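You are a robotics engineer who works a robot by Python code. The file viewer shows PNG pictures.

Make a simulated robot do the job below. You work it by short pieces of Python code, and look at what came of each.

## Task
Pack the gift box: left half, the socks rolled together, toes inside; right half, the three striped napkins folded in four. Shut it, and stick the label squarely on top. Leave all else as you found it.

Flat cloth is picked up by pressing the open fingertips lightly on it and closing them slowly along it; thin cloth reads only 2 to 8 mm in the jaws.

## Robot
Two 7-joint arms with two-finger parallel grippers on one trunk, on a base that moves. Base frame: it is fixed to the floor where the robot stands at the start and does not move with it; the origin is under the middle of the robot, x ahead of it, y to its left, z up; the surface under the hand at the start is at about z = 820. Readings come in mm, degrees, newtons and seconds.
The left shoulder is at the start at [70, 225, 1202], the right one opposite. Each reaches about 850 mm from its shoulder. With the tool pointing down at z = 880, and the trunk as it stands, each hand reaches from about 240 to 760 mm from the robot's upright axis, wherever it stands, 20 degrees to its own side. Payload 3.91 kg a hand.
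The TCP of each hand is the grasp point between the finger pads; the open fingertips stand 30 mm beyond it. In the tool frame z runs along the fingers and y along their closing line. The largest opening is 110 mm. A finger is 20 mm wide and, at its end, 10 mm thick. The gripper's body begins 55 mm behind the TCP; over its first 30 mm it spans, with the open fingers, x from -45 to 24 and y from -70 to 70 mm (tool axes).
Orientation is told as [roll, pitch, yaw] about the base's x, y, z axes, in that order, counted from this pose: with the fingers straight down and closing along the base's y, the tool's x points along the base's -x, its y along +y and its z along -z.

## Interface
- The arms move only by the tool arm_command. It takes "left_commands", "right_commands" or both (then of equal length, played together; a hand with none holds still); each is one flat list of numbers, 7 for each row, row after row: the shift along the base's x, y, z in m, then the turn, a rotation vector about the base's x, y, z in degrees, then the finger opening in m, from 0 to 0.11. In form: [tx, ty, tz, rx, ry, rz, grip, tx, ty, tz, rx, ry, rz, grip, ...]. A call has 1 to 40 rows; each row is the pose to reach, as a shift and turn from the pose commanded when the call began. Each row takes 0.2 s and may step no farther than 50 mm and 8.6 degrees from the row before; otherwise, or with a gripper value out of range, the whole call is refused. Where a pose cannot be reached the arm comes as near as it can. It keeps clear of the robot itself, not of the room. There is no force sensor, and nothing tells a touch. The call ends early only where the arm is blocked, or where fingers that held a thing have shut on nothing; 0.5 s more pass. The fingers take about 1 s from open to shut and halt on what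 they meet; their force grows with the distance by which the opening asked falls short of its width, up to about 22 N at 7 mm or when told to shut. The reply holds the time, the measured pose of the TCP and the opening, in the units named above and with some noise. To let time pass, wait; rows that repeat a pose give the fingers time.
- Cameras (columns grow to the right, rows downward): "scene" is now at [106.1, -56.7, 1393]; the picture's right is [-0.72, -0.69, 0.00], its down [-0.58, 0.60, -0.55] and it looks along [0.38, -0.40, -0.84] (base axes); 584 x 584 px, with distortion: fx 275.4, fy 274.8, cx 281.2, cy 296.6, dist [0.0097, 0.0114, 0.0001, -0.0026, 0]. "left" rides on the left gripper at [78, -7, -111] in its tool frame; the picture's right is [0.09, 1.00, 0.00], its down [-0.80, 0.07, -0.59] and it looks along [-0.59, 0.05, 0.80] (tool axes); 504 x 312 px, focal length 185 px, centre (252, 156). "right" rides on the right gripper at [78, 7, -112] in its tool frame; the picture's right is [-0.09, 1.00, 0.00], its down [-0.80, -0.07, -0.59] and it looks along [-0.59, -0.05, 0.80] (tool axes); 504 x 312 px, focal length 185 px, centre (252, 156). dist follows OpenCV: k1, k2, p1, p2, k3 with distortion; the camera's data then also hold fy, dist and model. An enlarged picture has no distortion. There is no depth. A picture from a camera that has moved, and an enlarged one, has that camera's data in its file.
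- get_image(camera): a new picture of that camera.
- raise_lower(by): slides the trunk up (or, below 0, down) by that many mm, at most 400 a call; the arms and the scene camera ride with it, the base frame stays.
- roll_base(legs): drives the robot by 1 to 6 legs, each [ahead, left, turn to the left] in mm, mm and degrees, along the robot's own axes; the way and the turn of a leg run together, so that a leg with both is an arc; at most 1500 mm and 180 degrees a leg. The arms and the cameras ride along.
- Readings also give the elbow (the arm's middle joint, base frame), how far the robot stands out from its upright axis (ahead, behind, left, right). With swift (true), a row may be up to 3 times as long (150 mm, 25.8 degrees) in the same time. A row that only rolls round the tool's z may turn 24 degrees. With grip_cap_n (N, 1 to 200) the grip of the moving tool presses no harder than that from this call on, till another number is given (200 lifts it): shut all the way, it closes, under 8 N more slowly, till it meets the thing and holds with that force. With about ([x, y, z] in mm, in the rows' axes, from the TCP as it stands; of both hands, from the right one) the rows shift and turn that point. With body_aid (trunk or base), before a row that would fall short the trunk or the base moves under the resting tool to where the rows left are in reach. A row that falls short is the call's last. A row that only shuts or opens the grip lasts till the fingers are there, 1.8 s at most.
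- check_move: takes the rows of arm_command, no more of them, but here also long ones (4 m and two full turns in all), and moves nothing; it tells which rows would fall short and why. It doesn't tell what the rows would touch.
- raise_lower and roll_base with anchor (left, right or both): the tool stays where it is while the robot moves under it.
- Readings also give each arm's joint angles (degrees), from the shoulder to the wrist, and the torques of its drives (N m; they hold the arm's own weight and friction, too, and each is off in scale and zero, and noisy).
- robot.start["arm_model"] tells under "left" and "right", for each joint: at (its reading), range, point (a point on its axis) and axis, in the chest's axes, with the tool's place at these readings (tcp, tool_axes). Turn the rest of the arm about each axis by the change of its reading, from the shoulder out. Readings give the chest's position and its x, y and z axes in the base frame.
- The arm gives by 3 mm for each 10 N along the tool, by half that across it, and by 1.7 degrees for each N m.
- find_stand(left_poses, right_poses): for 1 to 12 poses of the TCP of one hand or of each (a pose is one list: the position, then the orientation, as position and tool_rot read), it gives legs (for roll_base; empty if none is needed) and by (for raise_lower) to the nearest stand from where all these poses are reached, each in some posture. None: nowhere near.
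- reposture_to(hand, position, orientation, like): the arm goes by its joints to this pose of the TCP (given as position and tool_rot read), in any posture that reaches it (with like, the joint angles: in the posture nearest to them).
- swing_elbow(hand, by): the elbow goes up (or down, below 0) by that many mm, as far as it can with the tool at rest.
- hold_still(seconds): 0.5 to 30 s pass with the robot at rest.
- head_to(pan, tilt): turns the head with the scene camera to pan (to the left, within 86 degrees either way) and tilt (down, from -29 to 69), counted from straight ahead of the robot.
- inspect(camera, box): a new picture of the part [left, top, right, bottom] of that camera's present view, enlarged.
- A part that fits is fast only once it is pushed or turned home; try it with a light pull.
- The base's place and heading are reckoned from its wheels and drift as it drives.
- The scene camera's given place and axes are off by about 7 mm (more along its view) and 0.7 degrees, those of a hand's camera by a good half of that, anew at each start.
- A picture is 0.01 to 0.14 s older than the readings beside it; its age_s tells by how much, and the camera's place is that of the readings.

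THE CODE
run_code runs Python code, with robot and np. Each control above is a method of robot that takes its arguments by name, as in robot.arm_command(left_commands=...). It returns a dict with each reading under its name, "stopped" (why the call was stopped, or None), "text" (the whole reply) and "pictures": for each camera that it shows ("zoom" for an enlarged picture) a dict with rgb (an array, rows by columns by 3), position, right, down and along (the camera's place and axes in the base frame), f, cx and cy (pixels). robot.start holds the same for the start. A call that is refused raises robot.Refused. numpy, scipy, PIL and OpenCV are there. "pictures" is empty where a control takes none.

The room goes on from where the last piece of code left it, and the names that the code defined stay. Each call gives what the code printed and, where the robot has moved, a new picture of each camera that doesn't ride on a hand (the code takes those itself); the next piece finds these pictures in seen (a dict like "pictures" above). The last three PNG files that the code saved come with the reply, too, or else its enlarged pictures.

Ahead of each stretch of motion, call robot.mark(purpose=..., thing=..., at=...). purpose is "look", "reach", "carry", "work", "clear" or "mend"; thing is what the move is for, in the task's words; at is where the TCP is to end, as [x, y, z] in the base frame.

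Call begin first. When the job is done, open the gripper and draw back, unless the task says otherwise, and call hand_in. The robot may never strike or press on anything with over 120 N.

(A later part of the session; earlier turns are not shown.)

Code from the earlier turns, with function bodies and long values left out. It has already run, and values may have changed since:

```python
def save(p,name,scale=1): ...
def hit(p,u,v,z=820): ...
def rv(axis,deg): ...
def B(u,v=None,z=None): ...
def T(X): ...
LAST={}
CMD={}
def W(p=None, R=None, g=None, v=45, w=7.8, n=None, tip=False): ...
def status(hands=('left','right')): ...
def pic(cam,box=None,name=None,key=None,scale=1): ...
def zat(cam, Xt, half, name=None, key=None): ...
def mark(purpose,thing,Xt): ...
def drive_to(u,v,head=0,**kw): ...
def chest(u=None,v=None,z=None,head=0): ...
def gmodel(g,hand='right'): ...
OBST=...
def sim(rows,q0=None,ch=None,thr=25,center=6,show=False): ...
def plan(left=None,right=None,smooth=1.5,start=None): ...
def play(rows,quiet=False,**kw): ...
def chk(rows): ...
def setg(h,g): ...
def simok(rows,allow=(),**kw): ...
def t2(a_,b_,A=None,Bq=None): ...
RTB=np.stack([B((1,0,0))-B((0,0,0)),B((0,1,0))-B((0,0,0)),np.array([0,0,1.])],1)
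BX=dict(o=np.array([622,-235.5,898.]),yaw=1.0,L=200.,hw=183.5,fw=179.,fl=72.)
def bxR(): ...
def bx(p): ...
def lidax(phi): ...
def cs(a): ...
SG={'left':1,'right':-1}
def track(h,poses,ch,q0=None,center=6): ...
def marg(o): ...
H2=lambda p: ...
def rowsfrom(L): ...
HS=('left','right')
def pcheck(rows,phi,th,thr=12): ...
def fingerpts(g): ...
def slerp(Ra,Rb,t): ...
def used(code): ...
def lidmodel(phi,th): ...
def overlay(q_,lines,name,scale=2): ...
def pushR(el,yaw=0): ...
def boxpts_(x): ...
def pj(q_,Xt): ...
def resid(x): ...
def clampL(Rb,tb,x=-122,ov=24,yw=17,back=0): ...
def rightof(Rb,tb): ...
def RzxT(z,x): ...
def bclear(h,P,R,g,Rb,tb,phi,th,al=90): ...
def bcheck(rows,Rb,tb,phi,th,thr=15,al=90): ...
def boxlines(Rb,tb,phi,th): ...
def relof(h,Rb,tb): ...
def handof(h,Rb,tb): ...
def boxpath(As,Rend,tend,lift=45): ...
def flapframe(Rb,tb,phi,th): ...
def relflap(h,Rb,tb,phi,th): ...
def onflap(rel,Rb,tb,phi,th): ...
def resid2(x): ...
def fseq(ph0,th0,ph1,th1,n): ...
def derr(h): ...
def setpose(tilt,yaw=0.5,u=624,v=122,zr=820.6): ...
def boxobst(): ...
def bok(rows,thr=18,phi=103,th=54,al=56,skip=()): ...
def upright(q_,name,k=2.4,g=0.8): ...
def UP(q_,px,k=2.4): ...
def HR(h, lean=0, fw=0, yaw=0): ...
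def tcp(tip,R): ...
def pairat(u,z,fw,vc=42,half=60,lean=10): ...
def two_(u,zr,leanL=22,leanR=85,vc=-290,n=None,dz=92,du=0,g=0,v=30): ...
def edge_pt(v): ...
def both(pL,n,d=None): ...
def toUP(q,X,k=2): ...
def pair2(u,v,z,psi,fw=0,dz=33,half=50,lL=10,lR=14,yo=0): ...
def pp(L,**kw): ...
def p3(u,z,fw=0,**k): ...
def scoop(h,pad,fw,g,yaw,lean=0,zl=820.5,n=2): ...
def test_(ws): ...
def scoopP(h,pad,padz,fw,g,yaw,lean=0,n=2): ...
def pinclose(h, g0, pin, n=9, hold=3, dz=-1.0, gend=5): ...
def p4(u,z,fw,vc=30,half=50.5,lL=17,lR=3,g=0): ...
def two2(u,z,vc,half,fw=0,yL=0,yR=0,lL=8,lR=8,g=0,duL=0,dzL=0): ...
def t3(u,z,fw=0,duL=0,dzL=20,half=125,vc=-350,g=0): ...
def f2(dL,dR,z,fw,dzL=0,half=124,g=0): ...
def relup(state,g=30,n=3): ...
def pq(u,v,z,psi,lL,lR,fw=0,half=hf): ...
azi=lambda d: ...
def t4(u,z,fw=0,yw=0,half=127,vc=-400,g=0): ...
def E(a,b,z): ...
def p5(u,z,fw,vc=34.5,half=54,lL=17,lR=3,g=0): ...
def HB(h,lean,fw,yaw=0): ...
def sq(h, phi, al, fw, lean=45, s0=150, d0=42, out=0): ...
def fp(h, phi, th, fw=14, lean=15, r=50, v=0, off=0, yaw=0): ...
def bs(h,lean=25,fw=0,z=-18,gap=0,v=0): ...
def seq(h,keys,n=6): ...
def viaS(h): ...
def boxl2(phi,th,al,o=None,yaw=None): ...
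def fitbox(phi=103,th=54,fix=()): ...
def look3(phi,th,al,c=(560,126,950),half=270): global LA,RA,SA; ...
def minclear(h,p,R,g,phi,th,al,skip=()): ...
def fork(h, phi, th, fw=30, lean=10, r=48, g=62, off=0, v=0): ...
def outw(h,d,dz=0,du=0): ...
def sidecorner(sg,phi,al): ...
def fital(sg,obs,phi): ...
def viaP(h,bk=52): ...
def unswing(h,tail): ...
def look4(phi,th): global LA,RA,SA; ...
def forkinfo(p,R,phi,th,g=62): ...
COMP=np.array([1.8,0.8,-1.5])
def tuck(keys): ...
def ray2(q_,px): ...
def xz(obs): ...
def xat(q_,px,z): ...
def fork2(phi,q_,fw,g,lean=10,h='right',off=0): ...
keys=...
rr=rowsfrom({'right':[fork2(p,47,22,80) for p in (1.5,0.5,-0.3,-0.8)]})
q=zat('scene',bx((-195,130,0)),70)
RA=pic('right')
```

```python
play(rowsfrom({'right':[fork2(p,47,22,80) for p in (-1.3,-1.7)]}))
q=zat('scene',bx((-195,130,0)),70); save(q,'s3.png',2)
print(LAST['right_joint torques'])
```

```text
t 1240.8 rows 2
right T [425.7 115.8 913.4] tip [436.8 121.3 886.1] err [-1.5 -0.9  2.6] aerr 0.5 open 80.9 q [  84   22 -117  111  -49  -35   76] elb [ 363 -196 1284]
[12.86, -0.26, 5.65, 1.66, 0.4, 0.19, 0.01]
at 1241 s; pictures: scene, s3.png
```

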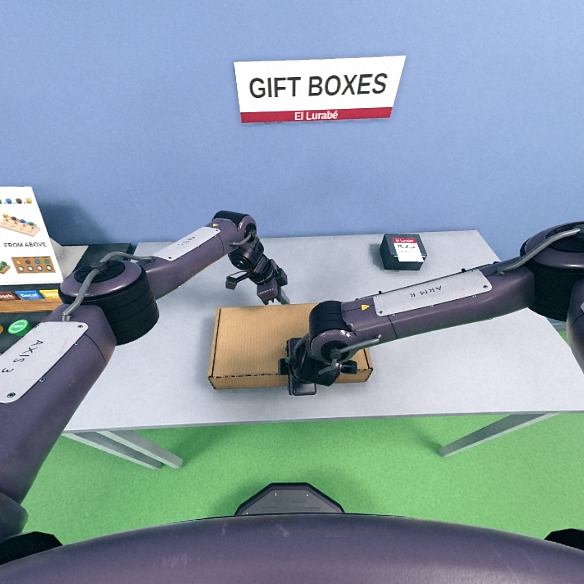

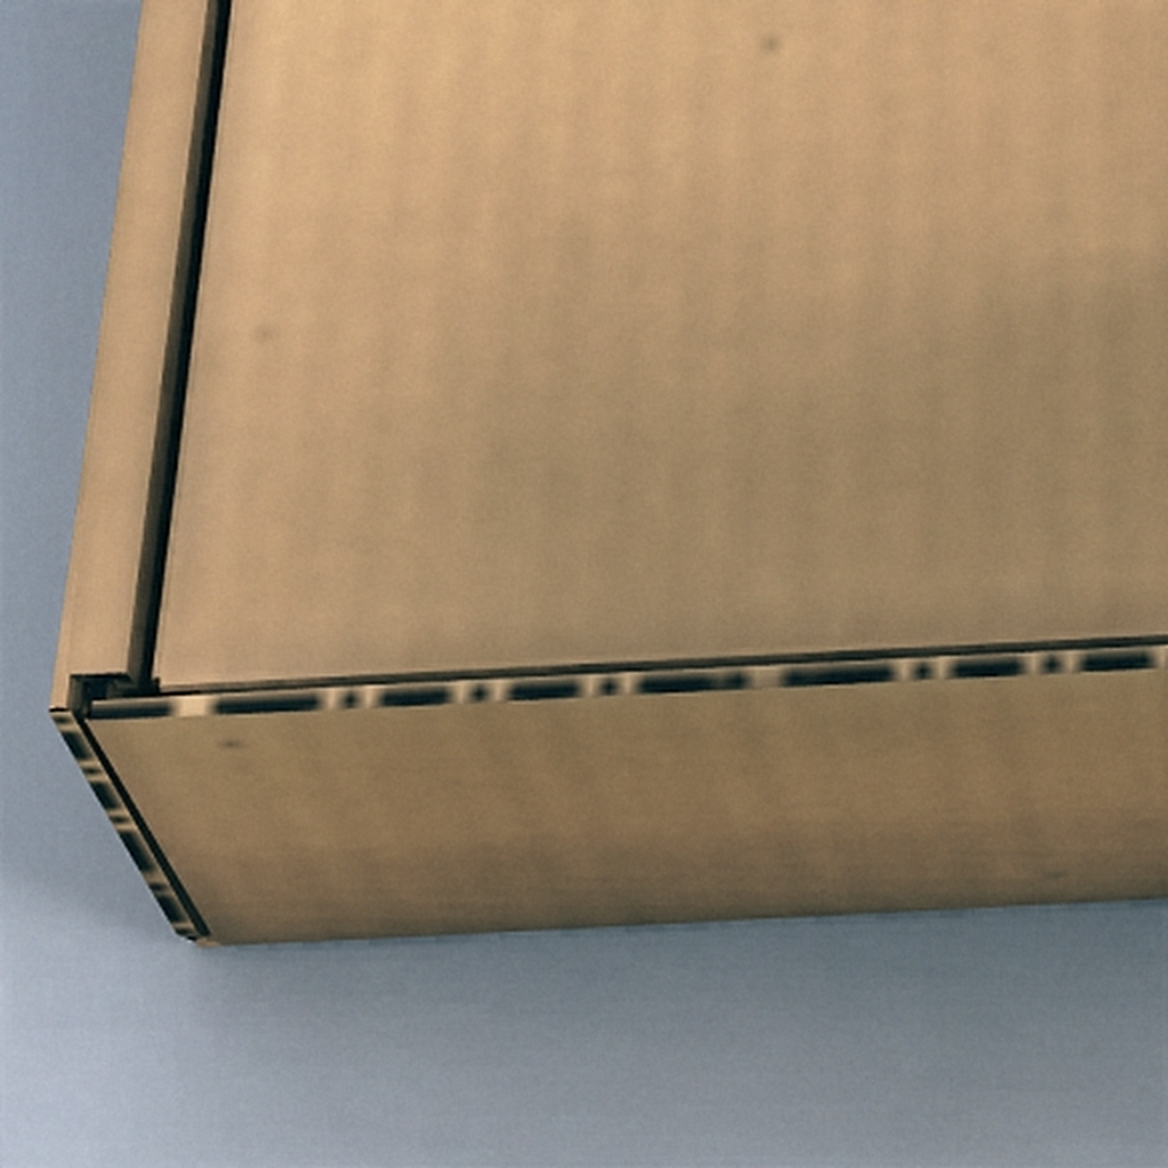

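```python
BX['o']=BX['o']-bxR()@[1.0,0,0]
def endp(h,gap,z=-42,lean=14,g=96):
    R=HB(h,lean,0); Rt=bxR().T@RTB.T@R
    edge=np.array([-100,SG[h]*(193+gap),z]); return bx(edge-np.array([-10,0,30.])@Rt.T),R
pR0=T(CMD['right'][0]); pL0=T(CMD['left'][0])
eR,RR_=endp('right',12); eL,RL_=endp('left',12)
Rw=[W(pR0+[-2,0,22],CMD['right'][1],80,n=2),W(pR0+[25,-45,58],HB('right',11,15),86,n=2),W(np.array([eR[0]-10,eR[1]+45,975]),HB('right',13,3),96,n=4),W(eR+[0,-4,50],RR_,96,n=2),W(eR,RR_,96,n=3)]
Lw=[W(pL0+[6,4,22],CMD['left'][1],0,n=2),W(pL0+[-8,55,62],HB('left',22,0),25,n=2),W(np.array([eL[0]+15,eL[1]-40,978]),HB('left',16,0),85,n=4),W(eL+[0,4,50],RL_,96,n=2),W(eL,RL_,96,n=3)]
rows=plan(Lw,Rw,smooth=0.9); sim(rows); print(chk(rows))
for h in HS: print([min((round(v),k[0][0]+':'+k[1]) for k,v in bclear(h,P,R,g,bxR(),BX['o'],0,90,90).items()) for P,R,g in rows[h]])
```

```text
left rows 14 ikerr 0.0 qmin [  75    3 -101   30  -68    4   30] qmax [ 83  49 -91  88 -58  18  44] 
   near {('finger', 'wallL'): (5, 13), ('finger', 'wallB'): (-1, 0)}
right rows 14 ikerr 0.0 qmin [  77   24 -114   78  -63  -36   33] qmax [  88   47 -103  112  -51    9   75] 
   near {('finger', 'wallR'): (11, 13), ('finger', 'wallF'): (16, 2)}
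True
[(1, 'f:wB'), (4, 'f:wB'), (12, 'f:lid'), (32, 'f:lid'), (41, 'f:lid'), (42, 'f:lid'), (43, 'f:lid'), (44, 'f:lid'), (35, 'f:lid'), (21, 'f:wL'), (14, 'f:wL'), (13, 'f:wL'), (12, 'f:wL'), (11, 'f:wL')]
[(0, 'f:lid'), (11, 'f:lid'), (18, 'f:wF'), (20, 'f:front'), (26, 'f:front'), (28, 'f:front'), (32, 'f:lid'), (36, 'f:lid'), (30, 'f:lid'), (19, 'f:wR'), (14, 'f:wR'), (13, 'f:wR'), (12, 'f:wR'), (11, 'f:wR')]
at 1241 s; pictures: scene
```

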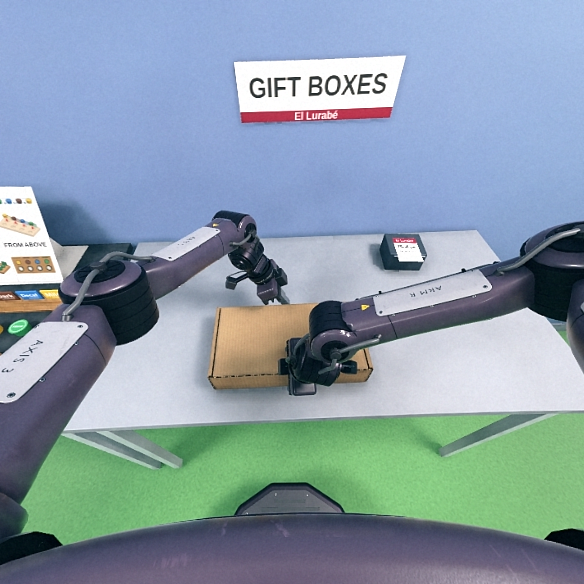

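```python
mark('reach','gift box: both ends, to slide it back to its place',eR)
play(rows)
SA=zat('scene',(525,126,880),250); overlay(SA,boxl2(0,90,(90,90)),'s2.png')
SB=zat('scene',(640,-330,850),380); save(SB,'s1.png',2)
RA=pic('right'); overlay(RA,boxl2(0,90,(90,90)),'r1.png')
LA=pic('left')
```

```text
t 1244.7 rows 14
left T [517.7 344.8 886.5] tip [518.  337.5 857.4] err [-0.3 -1.   0.8] aerr 0.2 open 96.1 q [ 69  47 -92  82 -62   0  34] elb [ 285  558 1241]
right T [528.9 -98.4 886.6] tip [528.7 -91.2 857.5] err [-1.6 -0.4  0.9] aerr 0.1 open 96.4 q [  86   42 -118   81  -50   12   39] elb [ 313 -289 1294]
at 1245 s; pictures: scene, s2.png, s1.png, r1.png
```

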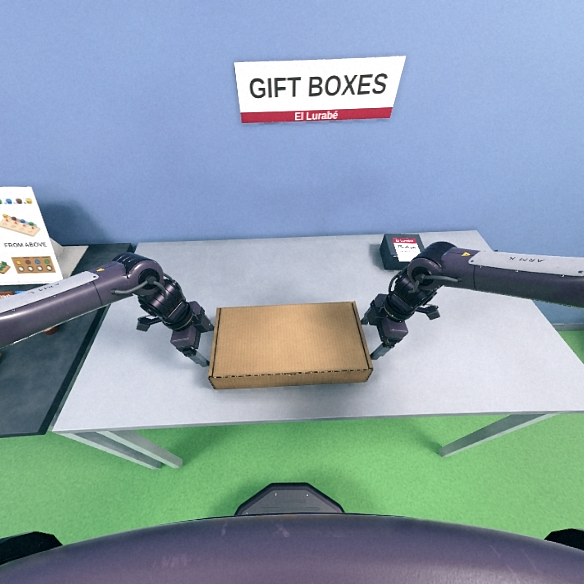

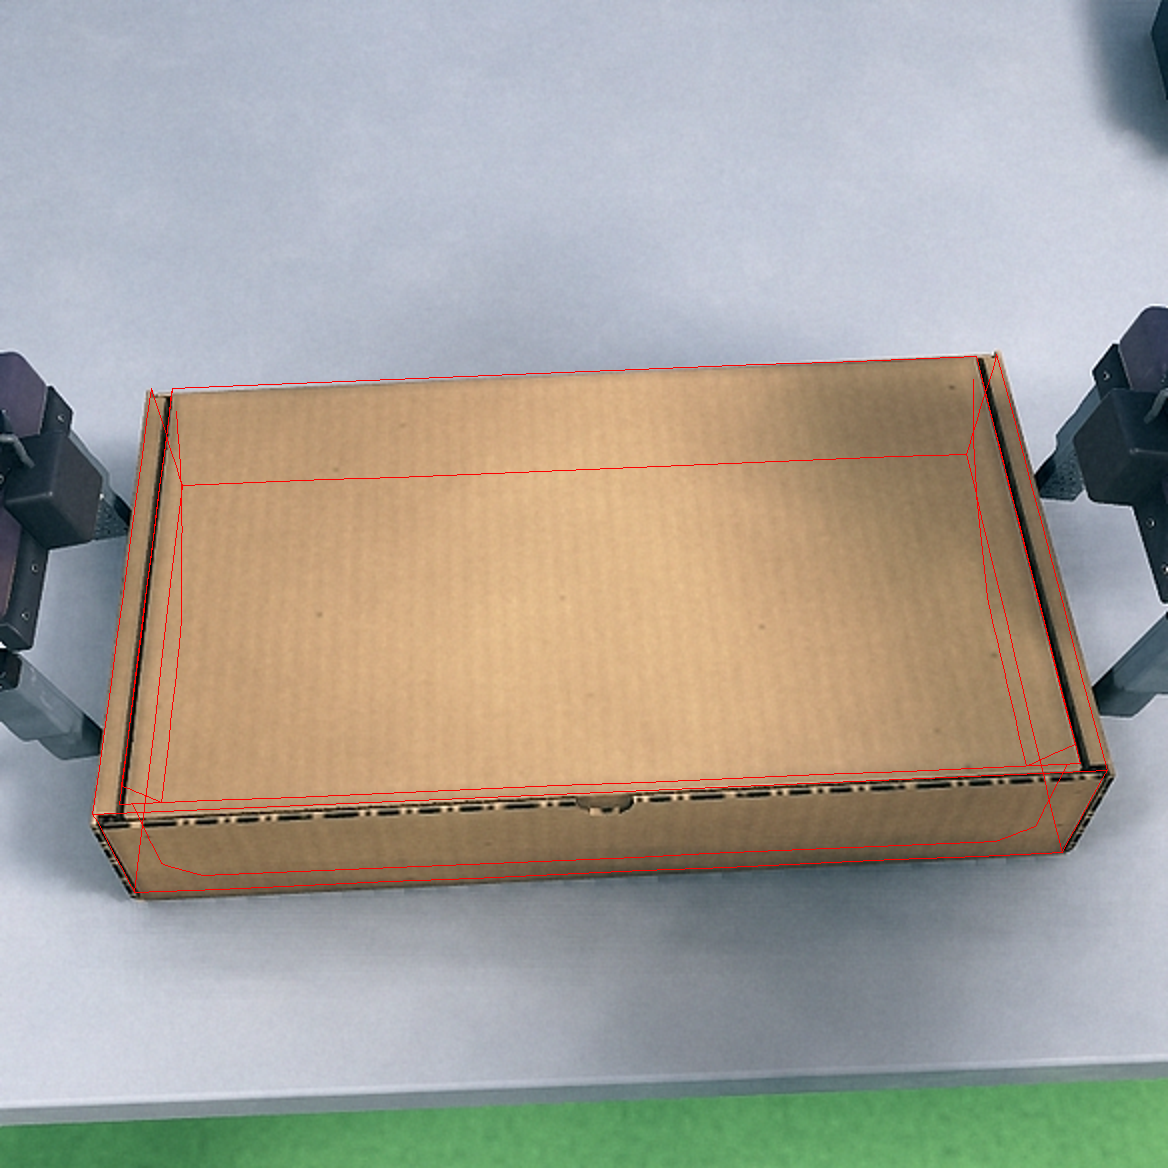

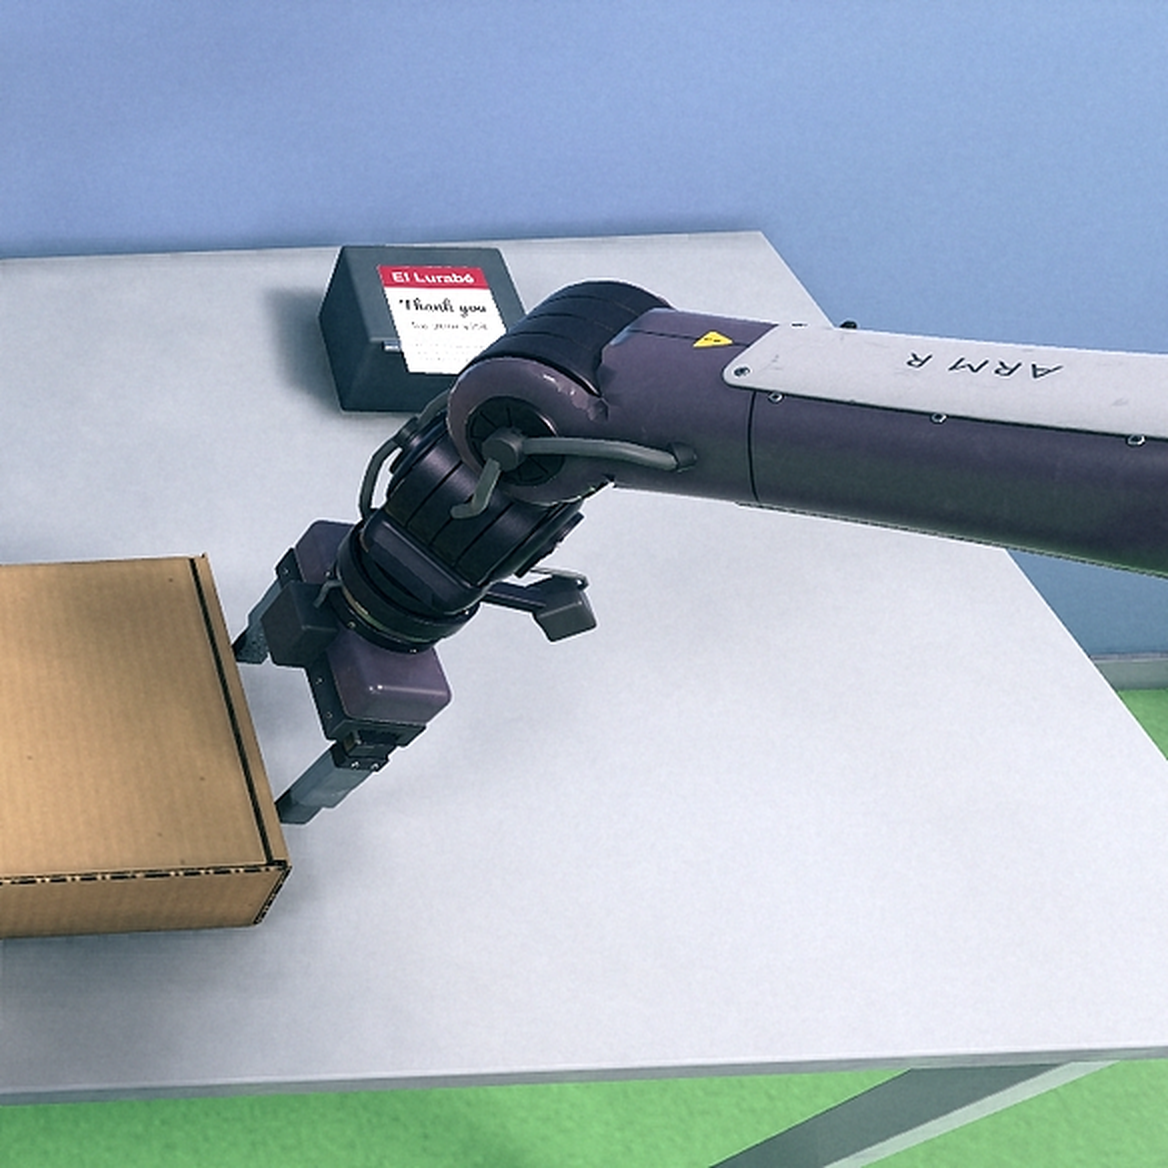

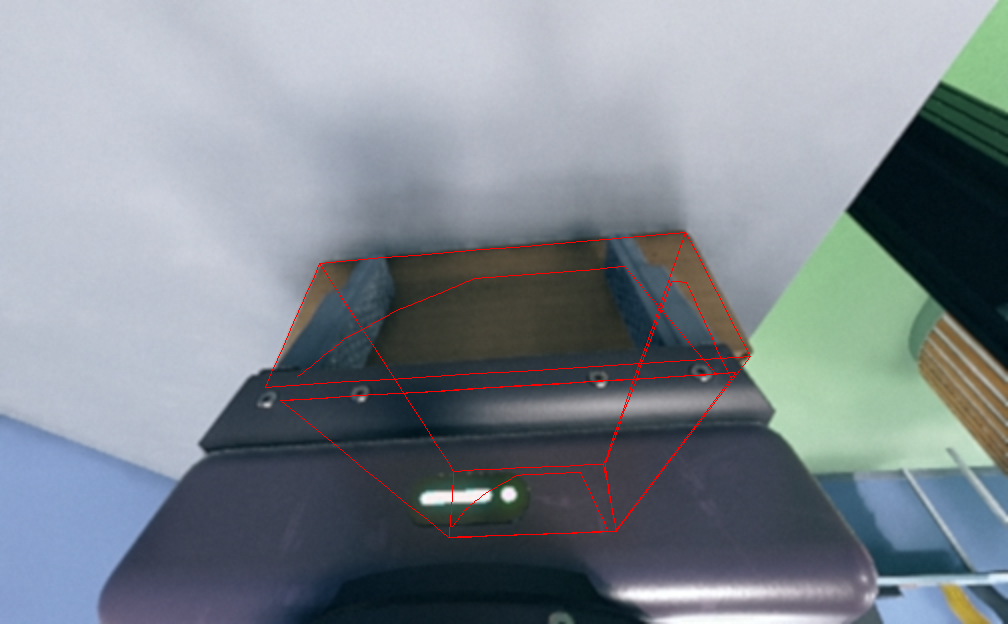

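```python
import time, inspect as _insp
status()
print(BX)
q=pic('scene',[0,0,584,584],'s0.png')
```

```text
left T [517.7 344.8 886.5] tip [518.  337.5 857.4] err [-0.3 -1.   0.8] aerr 0.2 open 96.1 q [ 69  47 -92  82 -62   0  34] elb [ 285  558 1241]
right T [528.9 -98.4 886.6] tip [528.7 -91.2 857.5] err [-1.6 -0.4  0.9] aerr 0.1 open 96.4 q [  86   42 -118   81  -50   12   39] elb [ 313 -289 1294]
{'o': array([624.16, 126.69, 901.  ]), 'yaw': 1.6196608851763883, 'L': 198.8, 'hw': 182.7, 'fw': 178.0, 'fl': 72.0}
at 1245 s; pictures: s0.png
```

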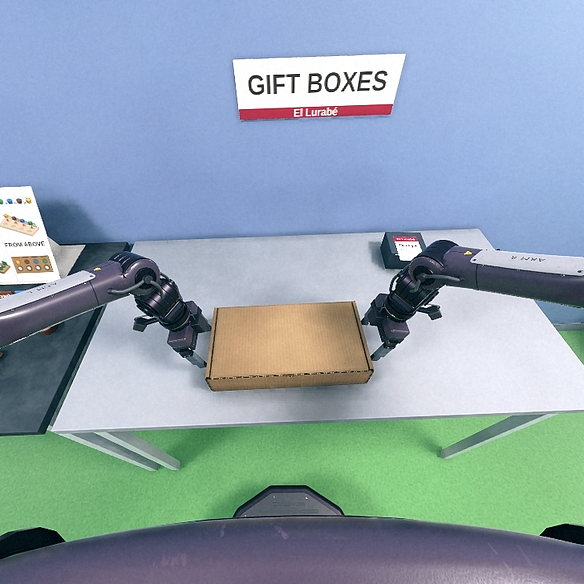

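```python
print(SB.keys(), SB['rgb'].shape)
for nm,px in (('lab NL',(408,373)),('lab FL',(377,266)),('lab FR',(482,266))):
    print(nm,T(hit(SB,*H2(px),897)).round(1))
for nm,px in (('edge L',(0,1089)),('edge R',(1168,1043)),('far right corner',(762,231))):
    print(nm,T(hit(SB,*H2(px),820)).round(1))
save(SB,'sb.png',2)
q=pic('scene',[30,200,584,480],'s1.png',scale=2)
print(q['rgb'].shape)
print(LAST['robot x, y, heading'], LAST['stands out'])
print(OBST)
```

```text
dict_keys(['position', 'right', 'down', 'along', 'f', 'cx', 'cy', 'age_s', 'rgb', 'cam', 'raw', 'key']) (584, 584, 3)
lab NL [ 792.5 -237.9  897. ]
lab FL [ 909.7 -247.4  897. ]
lab FR [ 907.3 -326.   897. ]
edge L [342.7  76.3 820. ]
edge R [ 356.9 -537.8  820. ]
far right corner [1042.6 -639.4  820. ]
(584, 584, 3)
[50.1, 117.1, -16.1] [580.0, 260.0, 500.0, 490.0]
{'table': ([342, -660, 700], [1022, 667, 818]), 'disp': ([784, -350, 818], [928, -224, 898]), 'wallL': ([np.float64(422.1608856068534), np.float64(310.7201777553185), 818], [np.float64(627.1608856068534), np.float64(321.7201777553185), 900]), 'wallR': ([np.float64(424.1608856068534), np.float64(-68.27982224468151), 818], [np.float64(629.1608856068534), np.float64(-57.27982224468151), 900]), 'wallF': ([np.float64(422.1608856068534), np.float64(-68.27982224468151), 818], [np.float64(428.1608856068534), np.float64(321.7201777553185), 900]), 'wallB': ([np.float64(622.1608856068534), np.float64(-68.27982224468151), 818], [np.float64(629.1608856068534), np.float64(321.7201777553185), 900])}
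at 1245 s; pictures: sb.png, s1.png
```

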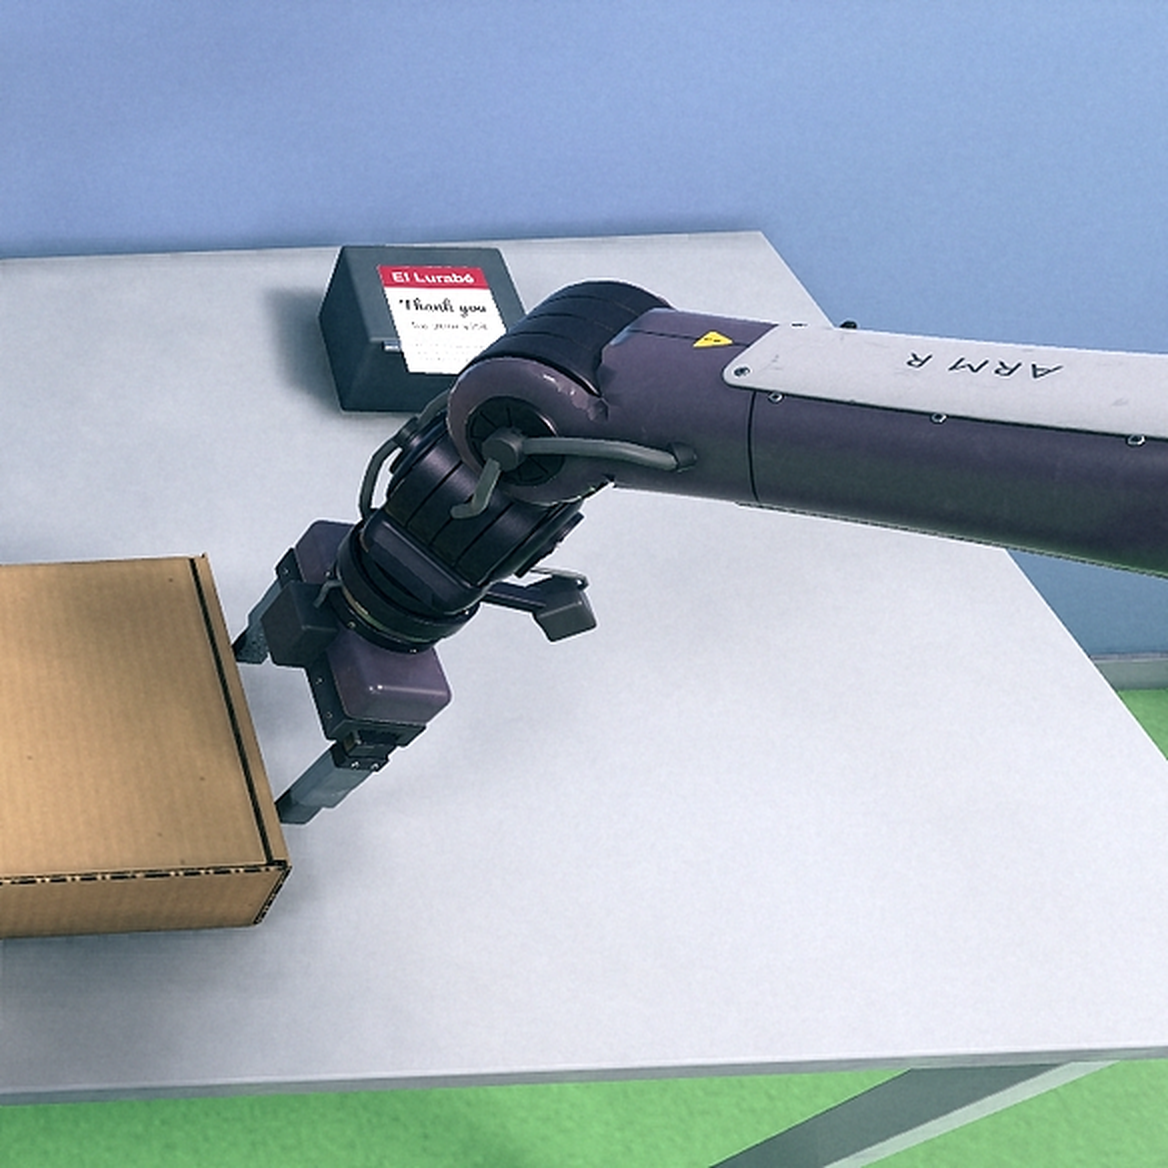

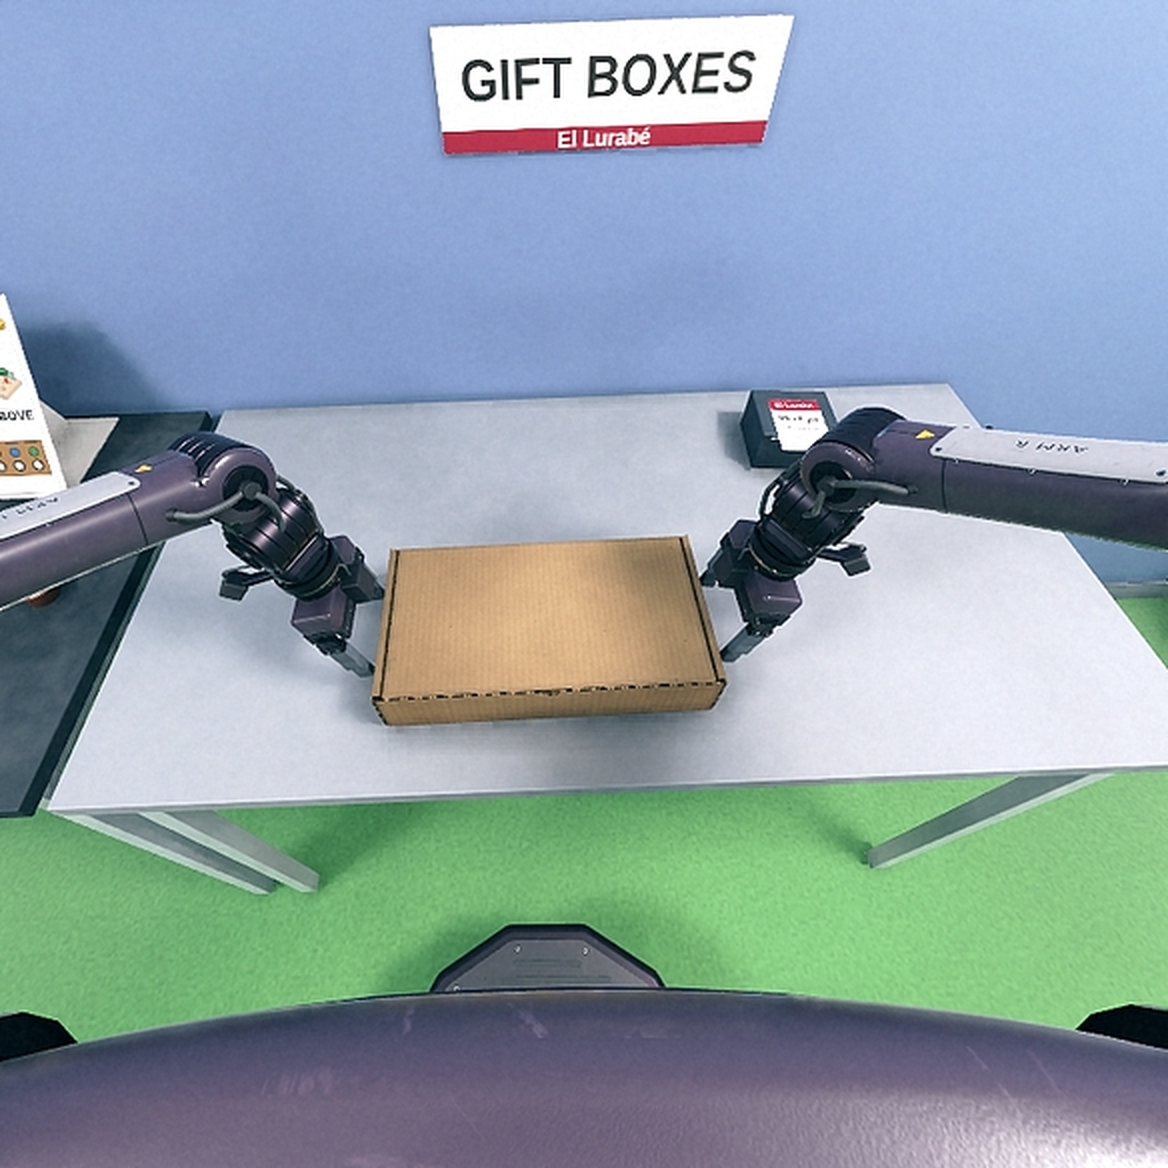

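```python
print({k:v.shape for k,v in gmodel(30,'right').items()})
gm=gmodel(30,'right')
for k,v in gm.items(): print(k,v.min(0),v.max(0))
fp=fingerpts(30); print(fp.min(0),fp.max(0))
TGT=np.array([630,-235.5,901.])
for beta in (20,):
    R=HR('right',0,90-beta,-2.5); P=B(tcp((812,-277,897),R))
    print(beta,{k:round(v) for k,v in bclear('right',P,R,30,rv((0,0,1),2.2),TGT,0,90,90).items() if v<60})
q=zat('scene',(850,-285,890),110,'s1.png')
```

```text
{'finger': (64, 3), 'body': (160, 3), 'wrist': (60, 3), 'cam': (18, 3)}
finger [-11. -31. -55.] [11. 31. 30.]
body [ -45.  -70. -112.] [ 26.  70. -55.]
wrist [ -55.  -55. -230.] [  55.   55. -120.]
cam [  58.42  -16.   -146.67] [112.33  30.   -96.33]
[-10.  -29.5 -54. ] [10.  29.5 30. ]
20 {('finger', 'table'): 54, ('body', 'table'): 40, ('body', 'lid'): 27, ('body', 'wB'): 21, ('wrist', 'lid'): 13, ('wrist', 'wB'): 15, ('cam', 'lid'): 24, ('cam', 'sideR'): 44, ('cam', 'wR'): 45, ('cam', 'wB'): 25}
at 1245 s; pictures: s1.png
```

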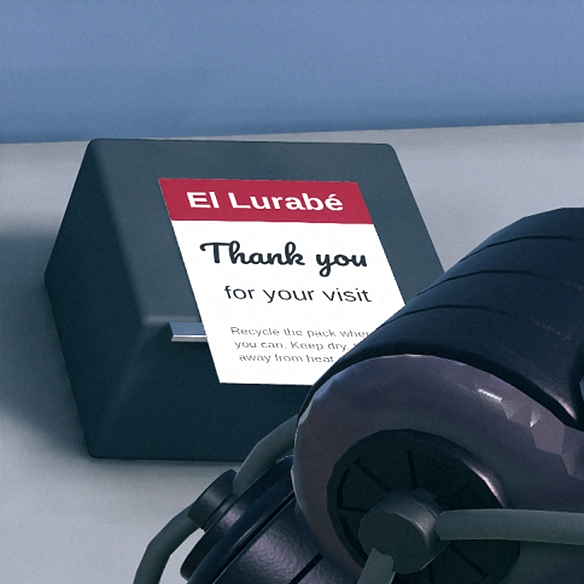

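```python
SZ=q
for nm,px in (('NL',(219,383)),('FL',(159,178)),('FR',(356,181)),('barL_back',(170,321)),('barL_front',(172,336))):
    print(nm,[T(hit(SZ,*px,z)).round(1) for z in (893,897,901)])
for nm,px in (('base front-left',(92,458)),('base back-left',(44,280)),('base front mid',(260,462))):
    print(nm,T(hit(SZ,*px,820)).round(1))
for nm,px in (('top back-left',(92,139)),('top back-right',(392,144)),('top front-left',(137,325))):
    print(nm,[T(hit(SZ,*px,z)).round(1) for z in (893,897)])
P0,R0r,g0=CMD['right']; p0=T(P0)
for beta in (8,):
  for yaw in (-3,):
    Rg=HR('right',0,90-beta,yaw); pg=tcp((812,-277,897),Rg)
    ax=RTB.T@Rg[:,2]
    for (bu,bv,cz) in ((15,126,1319),(15,126,1250),(15,126,1200),(15,126,1150),(60,126,1250),(15,20,1250),(60,20,1250),(60,20,1319),(100,20,1319)):
        ch=chest(bu,bv,cz,0.2)
        keys=[(p0,R0r),(p0+[10,-50,50],HB('right',8,10)),(np.array([620,-250,960.]),HR('right',0,55,yaw)),(pg-ax*70,Rg),(pg,Rg)]
        o=track('right',[keys[0]]*3+seq('right',keys,8),ch)
        print((bu,bv,cz),marg(o[3:]),o[-1][0].round().astype(int),o[-1][2].round())
```

```text
NL [array([ 797. , -241.5,  893. ]), array([ 792.8, -239. ,  897. ]), array([ 788.6, -236.6,  901. ])]
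FL [array([ 914.3, -250.8,  893. ]), array([ 909.3, -248.3,  897. ]), array([ 904.4, -245.8,  901. ])]
FR [array([ 910.1, -327.2,  893. ]), array([ 905.2, -324.2,  897. ]), array([ 900.3, -321.3,  901. ])]
barL_back [array([ 830.8, -232.7,  893. ]), array([ 826.4, -230.3,  897. ]), array([ 822., -228.,  901.])]
barL_front [array([ 822.6, -231.3,  893. ]), array([ 818.3, -228.9,  897. ]), array([ 813.9, -226.5,  901. ])]
base front-left [ 832.  -223.9  820. ]
base back-left [ 938.5 -230.   820. ]
base front mid [ 828.1 -289.4  820. ]
top back-left [array([ 939.5, -230.6,  893. ]), array([ 934.4, -228.3,  897. ])]
top back-right [array([ 932.7, -348.8,  893. ]), array([ 927.7, -345.6,  897. ])]
top front-left [array([ 829. , -219.9,  893. ]), array([ 824.6, -217.6,  897. ])]
(15, 126, 1319) (array([ 93,  37,  44,   2,  24,  82, 105]), np.float64(2.7), np.float64(33.0)) [ 54  14 -19   4   0  33 -67] [ 312. -175. 1138.]
(15, 126, 1250) (array([ 79,  60,  41,  39,  18,  87, 134]), np.float64(0.0), np.float64(10.0)) [ 50  37 -79  41  25  -3  -9] [ 281. -263. 1094.]
(15, 126, 1200) (array([ 68,  68,  38,  37,  15,  87, 131]), np.float64(0.0), np.float64(10.0)) [ 54  45 -80  55  21  -9  -9] [ 270. -296. 1072.]
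(15, 126, 1150) (array([ 57,  66,  34,  35,  12,  87, 129]), np.float64(0.0), np.float64(9.0)) [ 59  51 -81  64  17 -13  -8] [ 262. -318. 1049.]
(60, 126, 1250) (array([ 80,  63,  42,  31,  18,  85, 131]), np.float64(0.0), np.float64(11.0)) [ 45  47 -79  58  29  -9 -11] [ 289. -304. 1101.]
(15, 20, 1250) (array([ 77,  56,  42,  36,  19,  72, 121]), np.float64(0.0), np.float64(12.0)) [ 50  33 -82  51  28 -16 -14] [ 290. -349. 1086.]
(60, 20, 1250) (array([ 77,  64,  42,  27,  19,  68, 117]), np.float64(0.0), np.float64(14.0)) [ 46  41 -81  66  33 -20 -18] [ 305. -385. 1087.]
(60, 20, 1319) (array([ 92,  53,  44,  33,  23,  70, 124]), np.float64(0.0), np.float64(13.0)) [ 41  30 -80  47  36 -11 -16] [ 312. -335. 1120.]
(100, 20, 1319) (array([ 94,  60,  45,  26,  22,  68, 121]), np.float64(0.0), np.float64(15.0)) [ 36  37 -78  59  40 -14 -21] [ 324. -366. 1119.]
at 1245 s; pictures: none, as the robot has not moved
```

```python
LZ=894.5; LYAW=-3.5
LN=np.array([795.5,-240.5,LZ])+rv((0,0,1),LYAW)@np.array([0,-38,0.])   # middle of near edge
print(LN)
PL,RL,gL=CMD['left']; pL=T(PL)
def lay_pose(beta,depth=19,zz=914,yaw=2.2,c=None):
    c=TGT+rv((0,0,1),yaw)@np.array([-100,0,0.]) if c is None else c
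    R=HR('right',0,90-beta,yaw); tip=c+rv((0,0,1),yaw)@np.array([-58+depth,0,0.]); tip[2]=zz
    return tcp(tip,R),R
for (bu,bv,cz) in ((15,-80,1319),(15,-50,1319),(15,-110,1319),(40,-80,1319),(-10,-80,1319),(15,-80,1270)):
    ch=chest(bu,bv,cz,0.2); dv=np.array([bu-15,bv-126.4,cz-1319])
    Rg=HR('right',0,82,LYAW); pg=tcp(LN+[19,-1,0],Rg); ax=RTB.T@Rg[:,2]
    pl,Rl=lay_pose(10)
    keys=[(p0+dv,R0r),(p0+dv+[60,5,50],HR('right',6,35,0)),(pg-ax*70,Rg),(pg,Rg),(pg+[-10,0,60],Rg),(pl+[0,0,50],Rl),(pl,Rl),(pl+[-45,0,8],Rl),(pl+[-60,-60,60],Rl)]
    o=track('right',seq('right',keys,8),ch)
    print((bu,bv,cz),'R',marg(o),[o[i][0].round().astype(int).tolist() for i in (23,47)],o[47][2].round(),o[47][3].round())
    # left: anchored drive, push, press
    qq=np.array(LAST['left_joint angles'],float)
    for t in np.linspace(0,1,8): qq=track('left',[(pL,RL)],chest(15+dv[0]*t,126.4+dv[1]*t,1319+dv[2]*t,0.2),qq)[0][0]
    pe=pL+[6,-374,0]; Rp=HR('left',30,15,2.2)
    keys=[(pL,RL),(pe,RL),(pe+[0,20,90],HR('left',20,5,2.2)),(tcp((575,-235,935),Rp),Rp),(tcp((575,-235,900),Rp),Rp),(tcp((480,-237,900),Rp),Rp)]
    o=track('left',seq('left',keys,8),ch,qq)
    print('      L',marg(o),qq.round(),[o[i][0].round().astype(int).tolist() for i in (7,31,39)])
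```

```text
[ 793.18 -278.43  894.5 ]
(15, -80, 1319) R (array([ 39,  30,  35,  18,  15,  75, 102]), np.float64(0.0), np.float64(13.0)) [[47, 7, -85, 20, 35, -11, -11], [-7, 39, -59, 105, 56, -10, -64]] [  69. -479. 1077.] [ 275. -249.  952.]
      L (array([ 89,  28,  50,  51,  21,  86, 115]), np.float64(0.0), np.float64(7.0)) [ 73.  57. -99.  62. -63.  16.   8.] [[72, 23, -96, 75, -62, -4, 51], [66, 5, -87, 63, -45, -14, 43], [58, 12, -85, 85, -47, -29, 49]]
(15, -50, 1319) R (array([ 39,  34,  35,  20,  16,  77, 108]), np.float64(0.0), np.float64(13.0)) [[47, 11, -83, 22, 34, -9, -11], [-6, 45, -60, 106, 57, -11, -58]] [  75. -473. 1096.] [ 275. -249.  952.]
      L (array([ 89,  22,  50,  53,  22,  86, 113]), np.float64(0.0), np.float64(7.0)) [ 73.  57. -98.  67. -63.  14.  12.] [[72, 19, -96, 72, -62, -4, 53], [66, -1, -87, 57, -45, -14, 43], [58, 6, -85, 80, -47, -29, 49]]
(15, -110, 1319) R (array([40, 25, 35, 13, 15, 74, 97]), np.float64(0.0), np.float64(13.0)) [[48, 2, -87, 15, 35, -13, -9], [-8, 33, -58, 104, 56, -9, -69]] [  63. -483. 1061.] [ 275. -249.  952.]
      L (array([ 89,  33,  49,  50,  21,  87, 117]), np.float64(0.0), np.float64(7.0)) [  73.   56. -101.   56.  -64.   20.    3.] [[72, 28, -96, 77, -62, -3, 48], [66, 10, -87, 68, -46, -13, 43], [58, 17, -85, 90, -47, -28, 49]]
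(40, -80, 1319) R (array([ 35,  39,  35,  18,  15,  74, 101]), np.float64(0.0), np.float64(12.0)) [[44, 16, -84, 37, 38, -17, -17], [-13, 39, -55, 108, 56, -7, -67]] [  68. -477. 1079.] [ 275. -249.  952.]
      L (array([ 90,  30,  51,  45,  22,  83, 112]), np.float64(0.0), np.float64(7.0)) [ 71.  63. -97.  69. -63.  14.   9.] [[70, 26, -96, 82, -62, -7, 53], [65, 7, -88, 70, -45, -17, 46], [57, 13, -85, 90, -47, -32, 51]]
(-10, -80, 1319) R (array([ 44,  18,   2,   2,  14,  77, 105]), np.float64(6.1), np.float64(46.0)) [[48, -5, -145, 4, 12, -22, 55], [1, 40, -64, 102, 57, -14, -60]] [  76. -483. 1080.] [ 275. -249.  952.]
      L (array([ 89,  24,  48,  53,  21,  90, 118]), np.float64(0.0), np.float64(7.0)) [  74.   51. -101.   53.  -64.   20.    6.] [[73, 20, -97, 68, -62, -1, 48], [67, 1, -87, 55, -45, -10, 41], [60, 10, -84, 80, -47, -25, 47]]
(15, -80, 1270) R (array([38, 43, 35, 10, 14, 74, 98]), np.float64(0.0), np.float64(11.0)) [[49, 20, -84, 45, 33, -22, -17], [-7, 43, -58, 115, 57, -15, -68]] [  69. -495. 1041.] [ 275. -249.  952.]
      L (array([ 80,  29,  46,  47,  18,  90, 108]), np.float64(0.0), np.float64(7.0)) [  81.   61. -102.   68.  -68.   17.   10.] [[80, 25, -100, 82, -63, 1, 57], [73, 6, -90, 69, -49, -11, 52], [67, 12, -87, 90, -52, -25, 60]]
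at 1245 s; pictures: none, as the robot has not moved
```

```python
mark('reach','label',(559,-304,887))
r=drive_to(45,-80,0.2,anchor='left')
setg('left',96); setg('right',96)
status(); print(LAST['chest position'])
SA=pic('scene',[0,0,584,584],'s0.png')
SZ2=zat('scene',(850,-285,890),110,'s1.png')
RA=pic('right',None,'r1.png',scale=2)
```

```text
base [ 38.8 -81.8   0. ] 0.1 None [580.0, 260.0, 560.0, 490.0]
left T [516.7 347.2 886.6] tip [517.  339.9 857.5] err [0. 0. 0.] aerr 0.0 open 96.1 q [ 70  64 -94  71 -63  13   9] elb [ 248  407 1267]
right T [ 558.  -302.8  887. ] tip [ 557.8 -295.6  857.9] err [0. 0. 0.] aerr 0.0 open 96.4 q [  86   42 -118   81  -50   12   39] elb [ 342 -494 1294]
[21.2, -88.6, 1319.9]
at 1249 s; pictures: scene, s0.png, s1.png, r1.png
```

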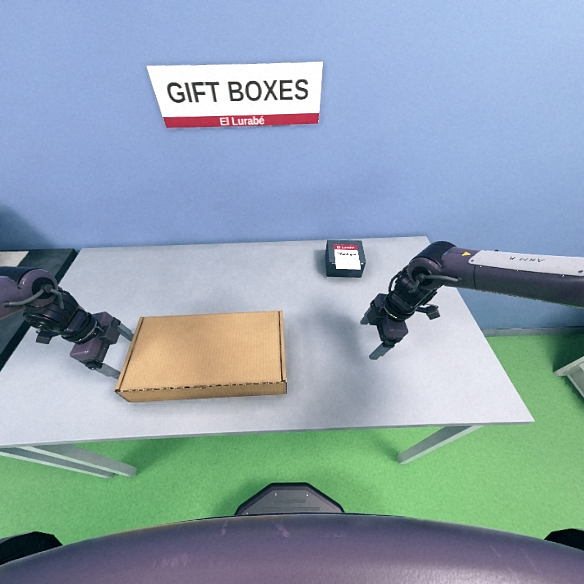

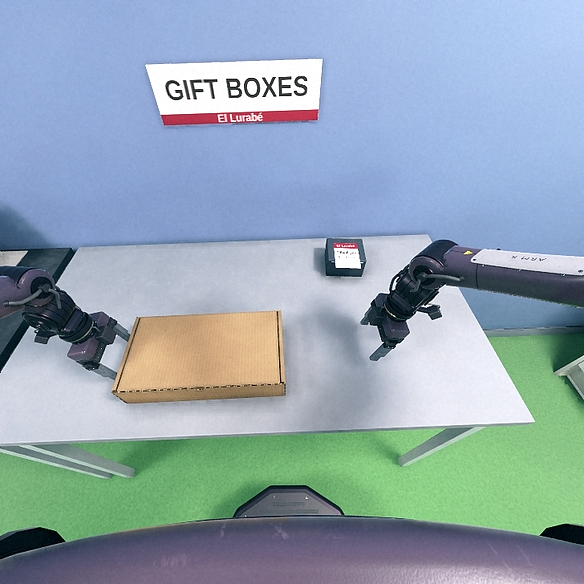

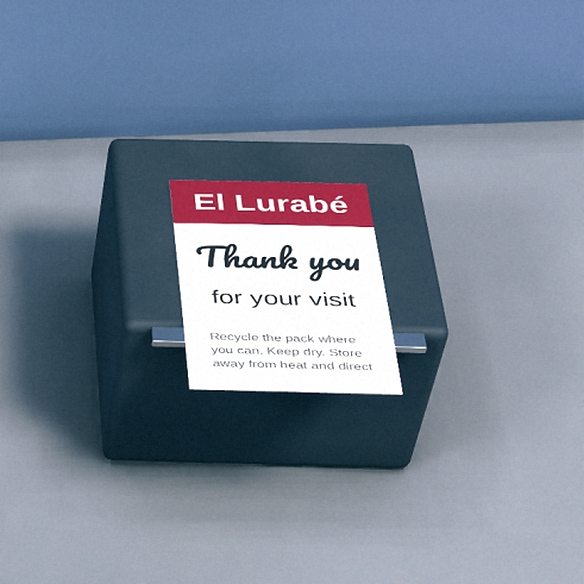

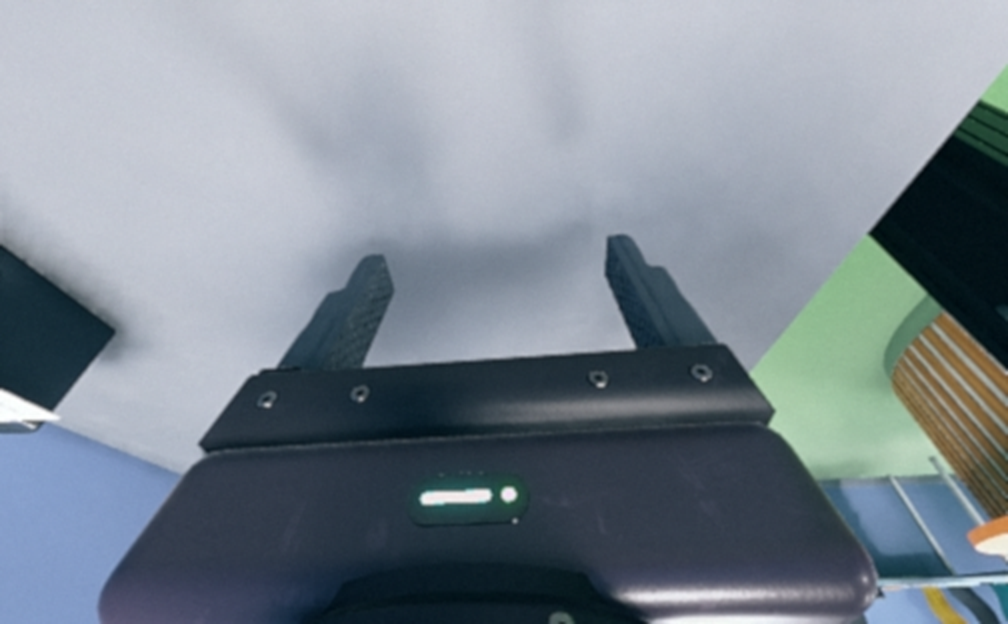

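```python
LPX={'NL':(188.5,389.5),'NR':(403,394.5),'FL':(169.5,180),'FR':(368,184.5)}
LC={k:T(hit(SZ2,*v,894.5)) for k,v in LPX.items()}
for k,v in LC.items(): print(k,v.round(1))
print('len',np.linalg.norm(LC['NL']-LC['FL']),np.linalg.norm(LC['NR']-LC['FR']),'w',np.linalg.norm(LC['NL']-LC['NR']),np.linalg.norm(LC['FL']-LC['FR']))
d=(LC['FL']+LC['FR']-LC['NL']-LC['NR'])/2; e=(LC['FL']+LC['NL']-LC['FR']-LC['NR'])/2
print('yaw',np.degrees(np.arctan2(d[1],d[0])),np.degrees(np.arctan2(-e[0],e[1])))
print('bar',T(hit(SZ2,153,341,894)).round(1),T(hit(SZ2,426,346,894)).round(1),T(hit(SZ2,152,327,894)).round(1))
print('NL by right cam',t2(LPX['NL'],H2((60,418)),SZ2,RA))
print('NL,FL,FR by two stands',t2(LPX['NL'],(219,383),SZ2,SZ),t2(LPX['FL'],(159,178),SZ2,SZ),t2(LPX['FR'],(356,181),SZ2,SZ))
LN=(LC['NL']+LC['NR'])/2
Rg=HR('right',0,83,LYAW); pg=tcp(LN+rv((0,0,1),LYAW)@np.array([19,0,0]),Rg); ax=RTB.T@Rg[:,2]; fwd=rv((0,0,1),LYAW)@np.array([1,0,0.])
pre=pg-fwd*42
p0=T(CMD['right'][0])
rows=plan(right=[W(p0+[55,8,30],HR('right',8,35,-1),70,w=7),W(pre+[-25,0,6],HR('right',0,76,LYAW),40,w=7),W(pre,Rg,36,n=2)])
OBST['disp']=([820,-352,818],[938,-222,896])
simok(rows); pp(rows) if False else None
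print(pre,pg)
```

```text
NL [ 795.7 -237.9  894.5]
NR [ 791.4 -314.7  894.5]
FL [ 912.1 -246.   894.5]
FR [ 907.4 -323.1  894.5]
len 116.64705510694326 116.2838814218296 w 76.89963259945218 77.22508090094252
yaw -4.075569204119416 -3.3423930597051834
bar [ 821.8 -228.3  894. ] [ 816.8 -328.   894. ] [ 829.3 -228.9  894. ]
NL by right cam (array([ 793.9, -236.9,  894.5]), [1.5, 1.5])
NL,FL,FR by two stands (array([ 787.1, -235.6,  902.8]), [0.2, 0.2]) (array([ 898.2, -242.7,  906.1]), [0.1, 0.1]) (array([ 897.4, -319.5,  903.2]), [0.2, 0.2])
right rows 15 ikerr 0.0 qmin [  49   23 -115   51  -50  -41   -8] qmax [  84   53 -104   96   45    9   38] 
   near {('body', 'table'): (17, 14)}
[ 740.91 -273.04  898.16] [ 782.84 -275.61  898.16]
at 1249 s; pictures: scene
```

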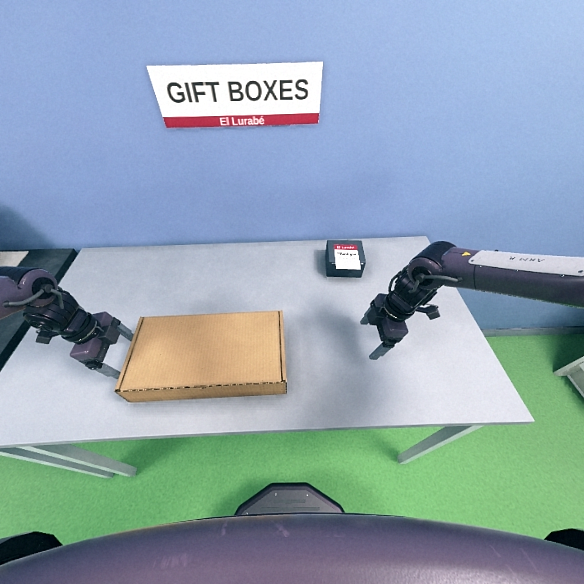

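```python
mark('reach','label',pre)
play(rows)
RA=pic('right',None,'r1.png',scale=2)
RZ=zat('right',(815,-276,894),60,'r2.png'); save(RZ,'r2.png',2)
SZ3=zat('scene',(810,-280,890),110,'s1.png'); print(derr('right'))
```

```text
t 1253.4 rows 15
right T [ 741.1 -273.9  897.7] tip [ 770.8 -275.7  894. ] err [ 0.2 -0.8 -0.5] aerr 0.2 open 36.3 q [  59   22 -124   52   43  -43    7] elb [ 347 -403 1164]
[ 0.2  -0.01  0.02]
at 1253 s; pictures: scene, r1.png, r2.png, s1.png
```

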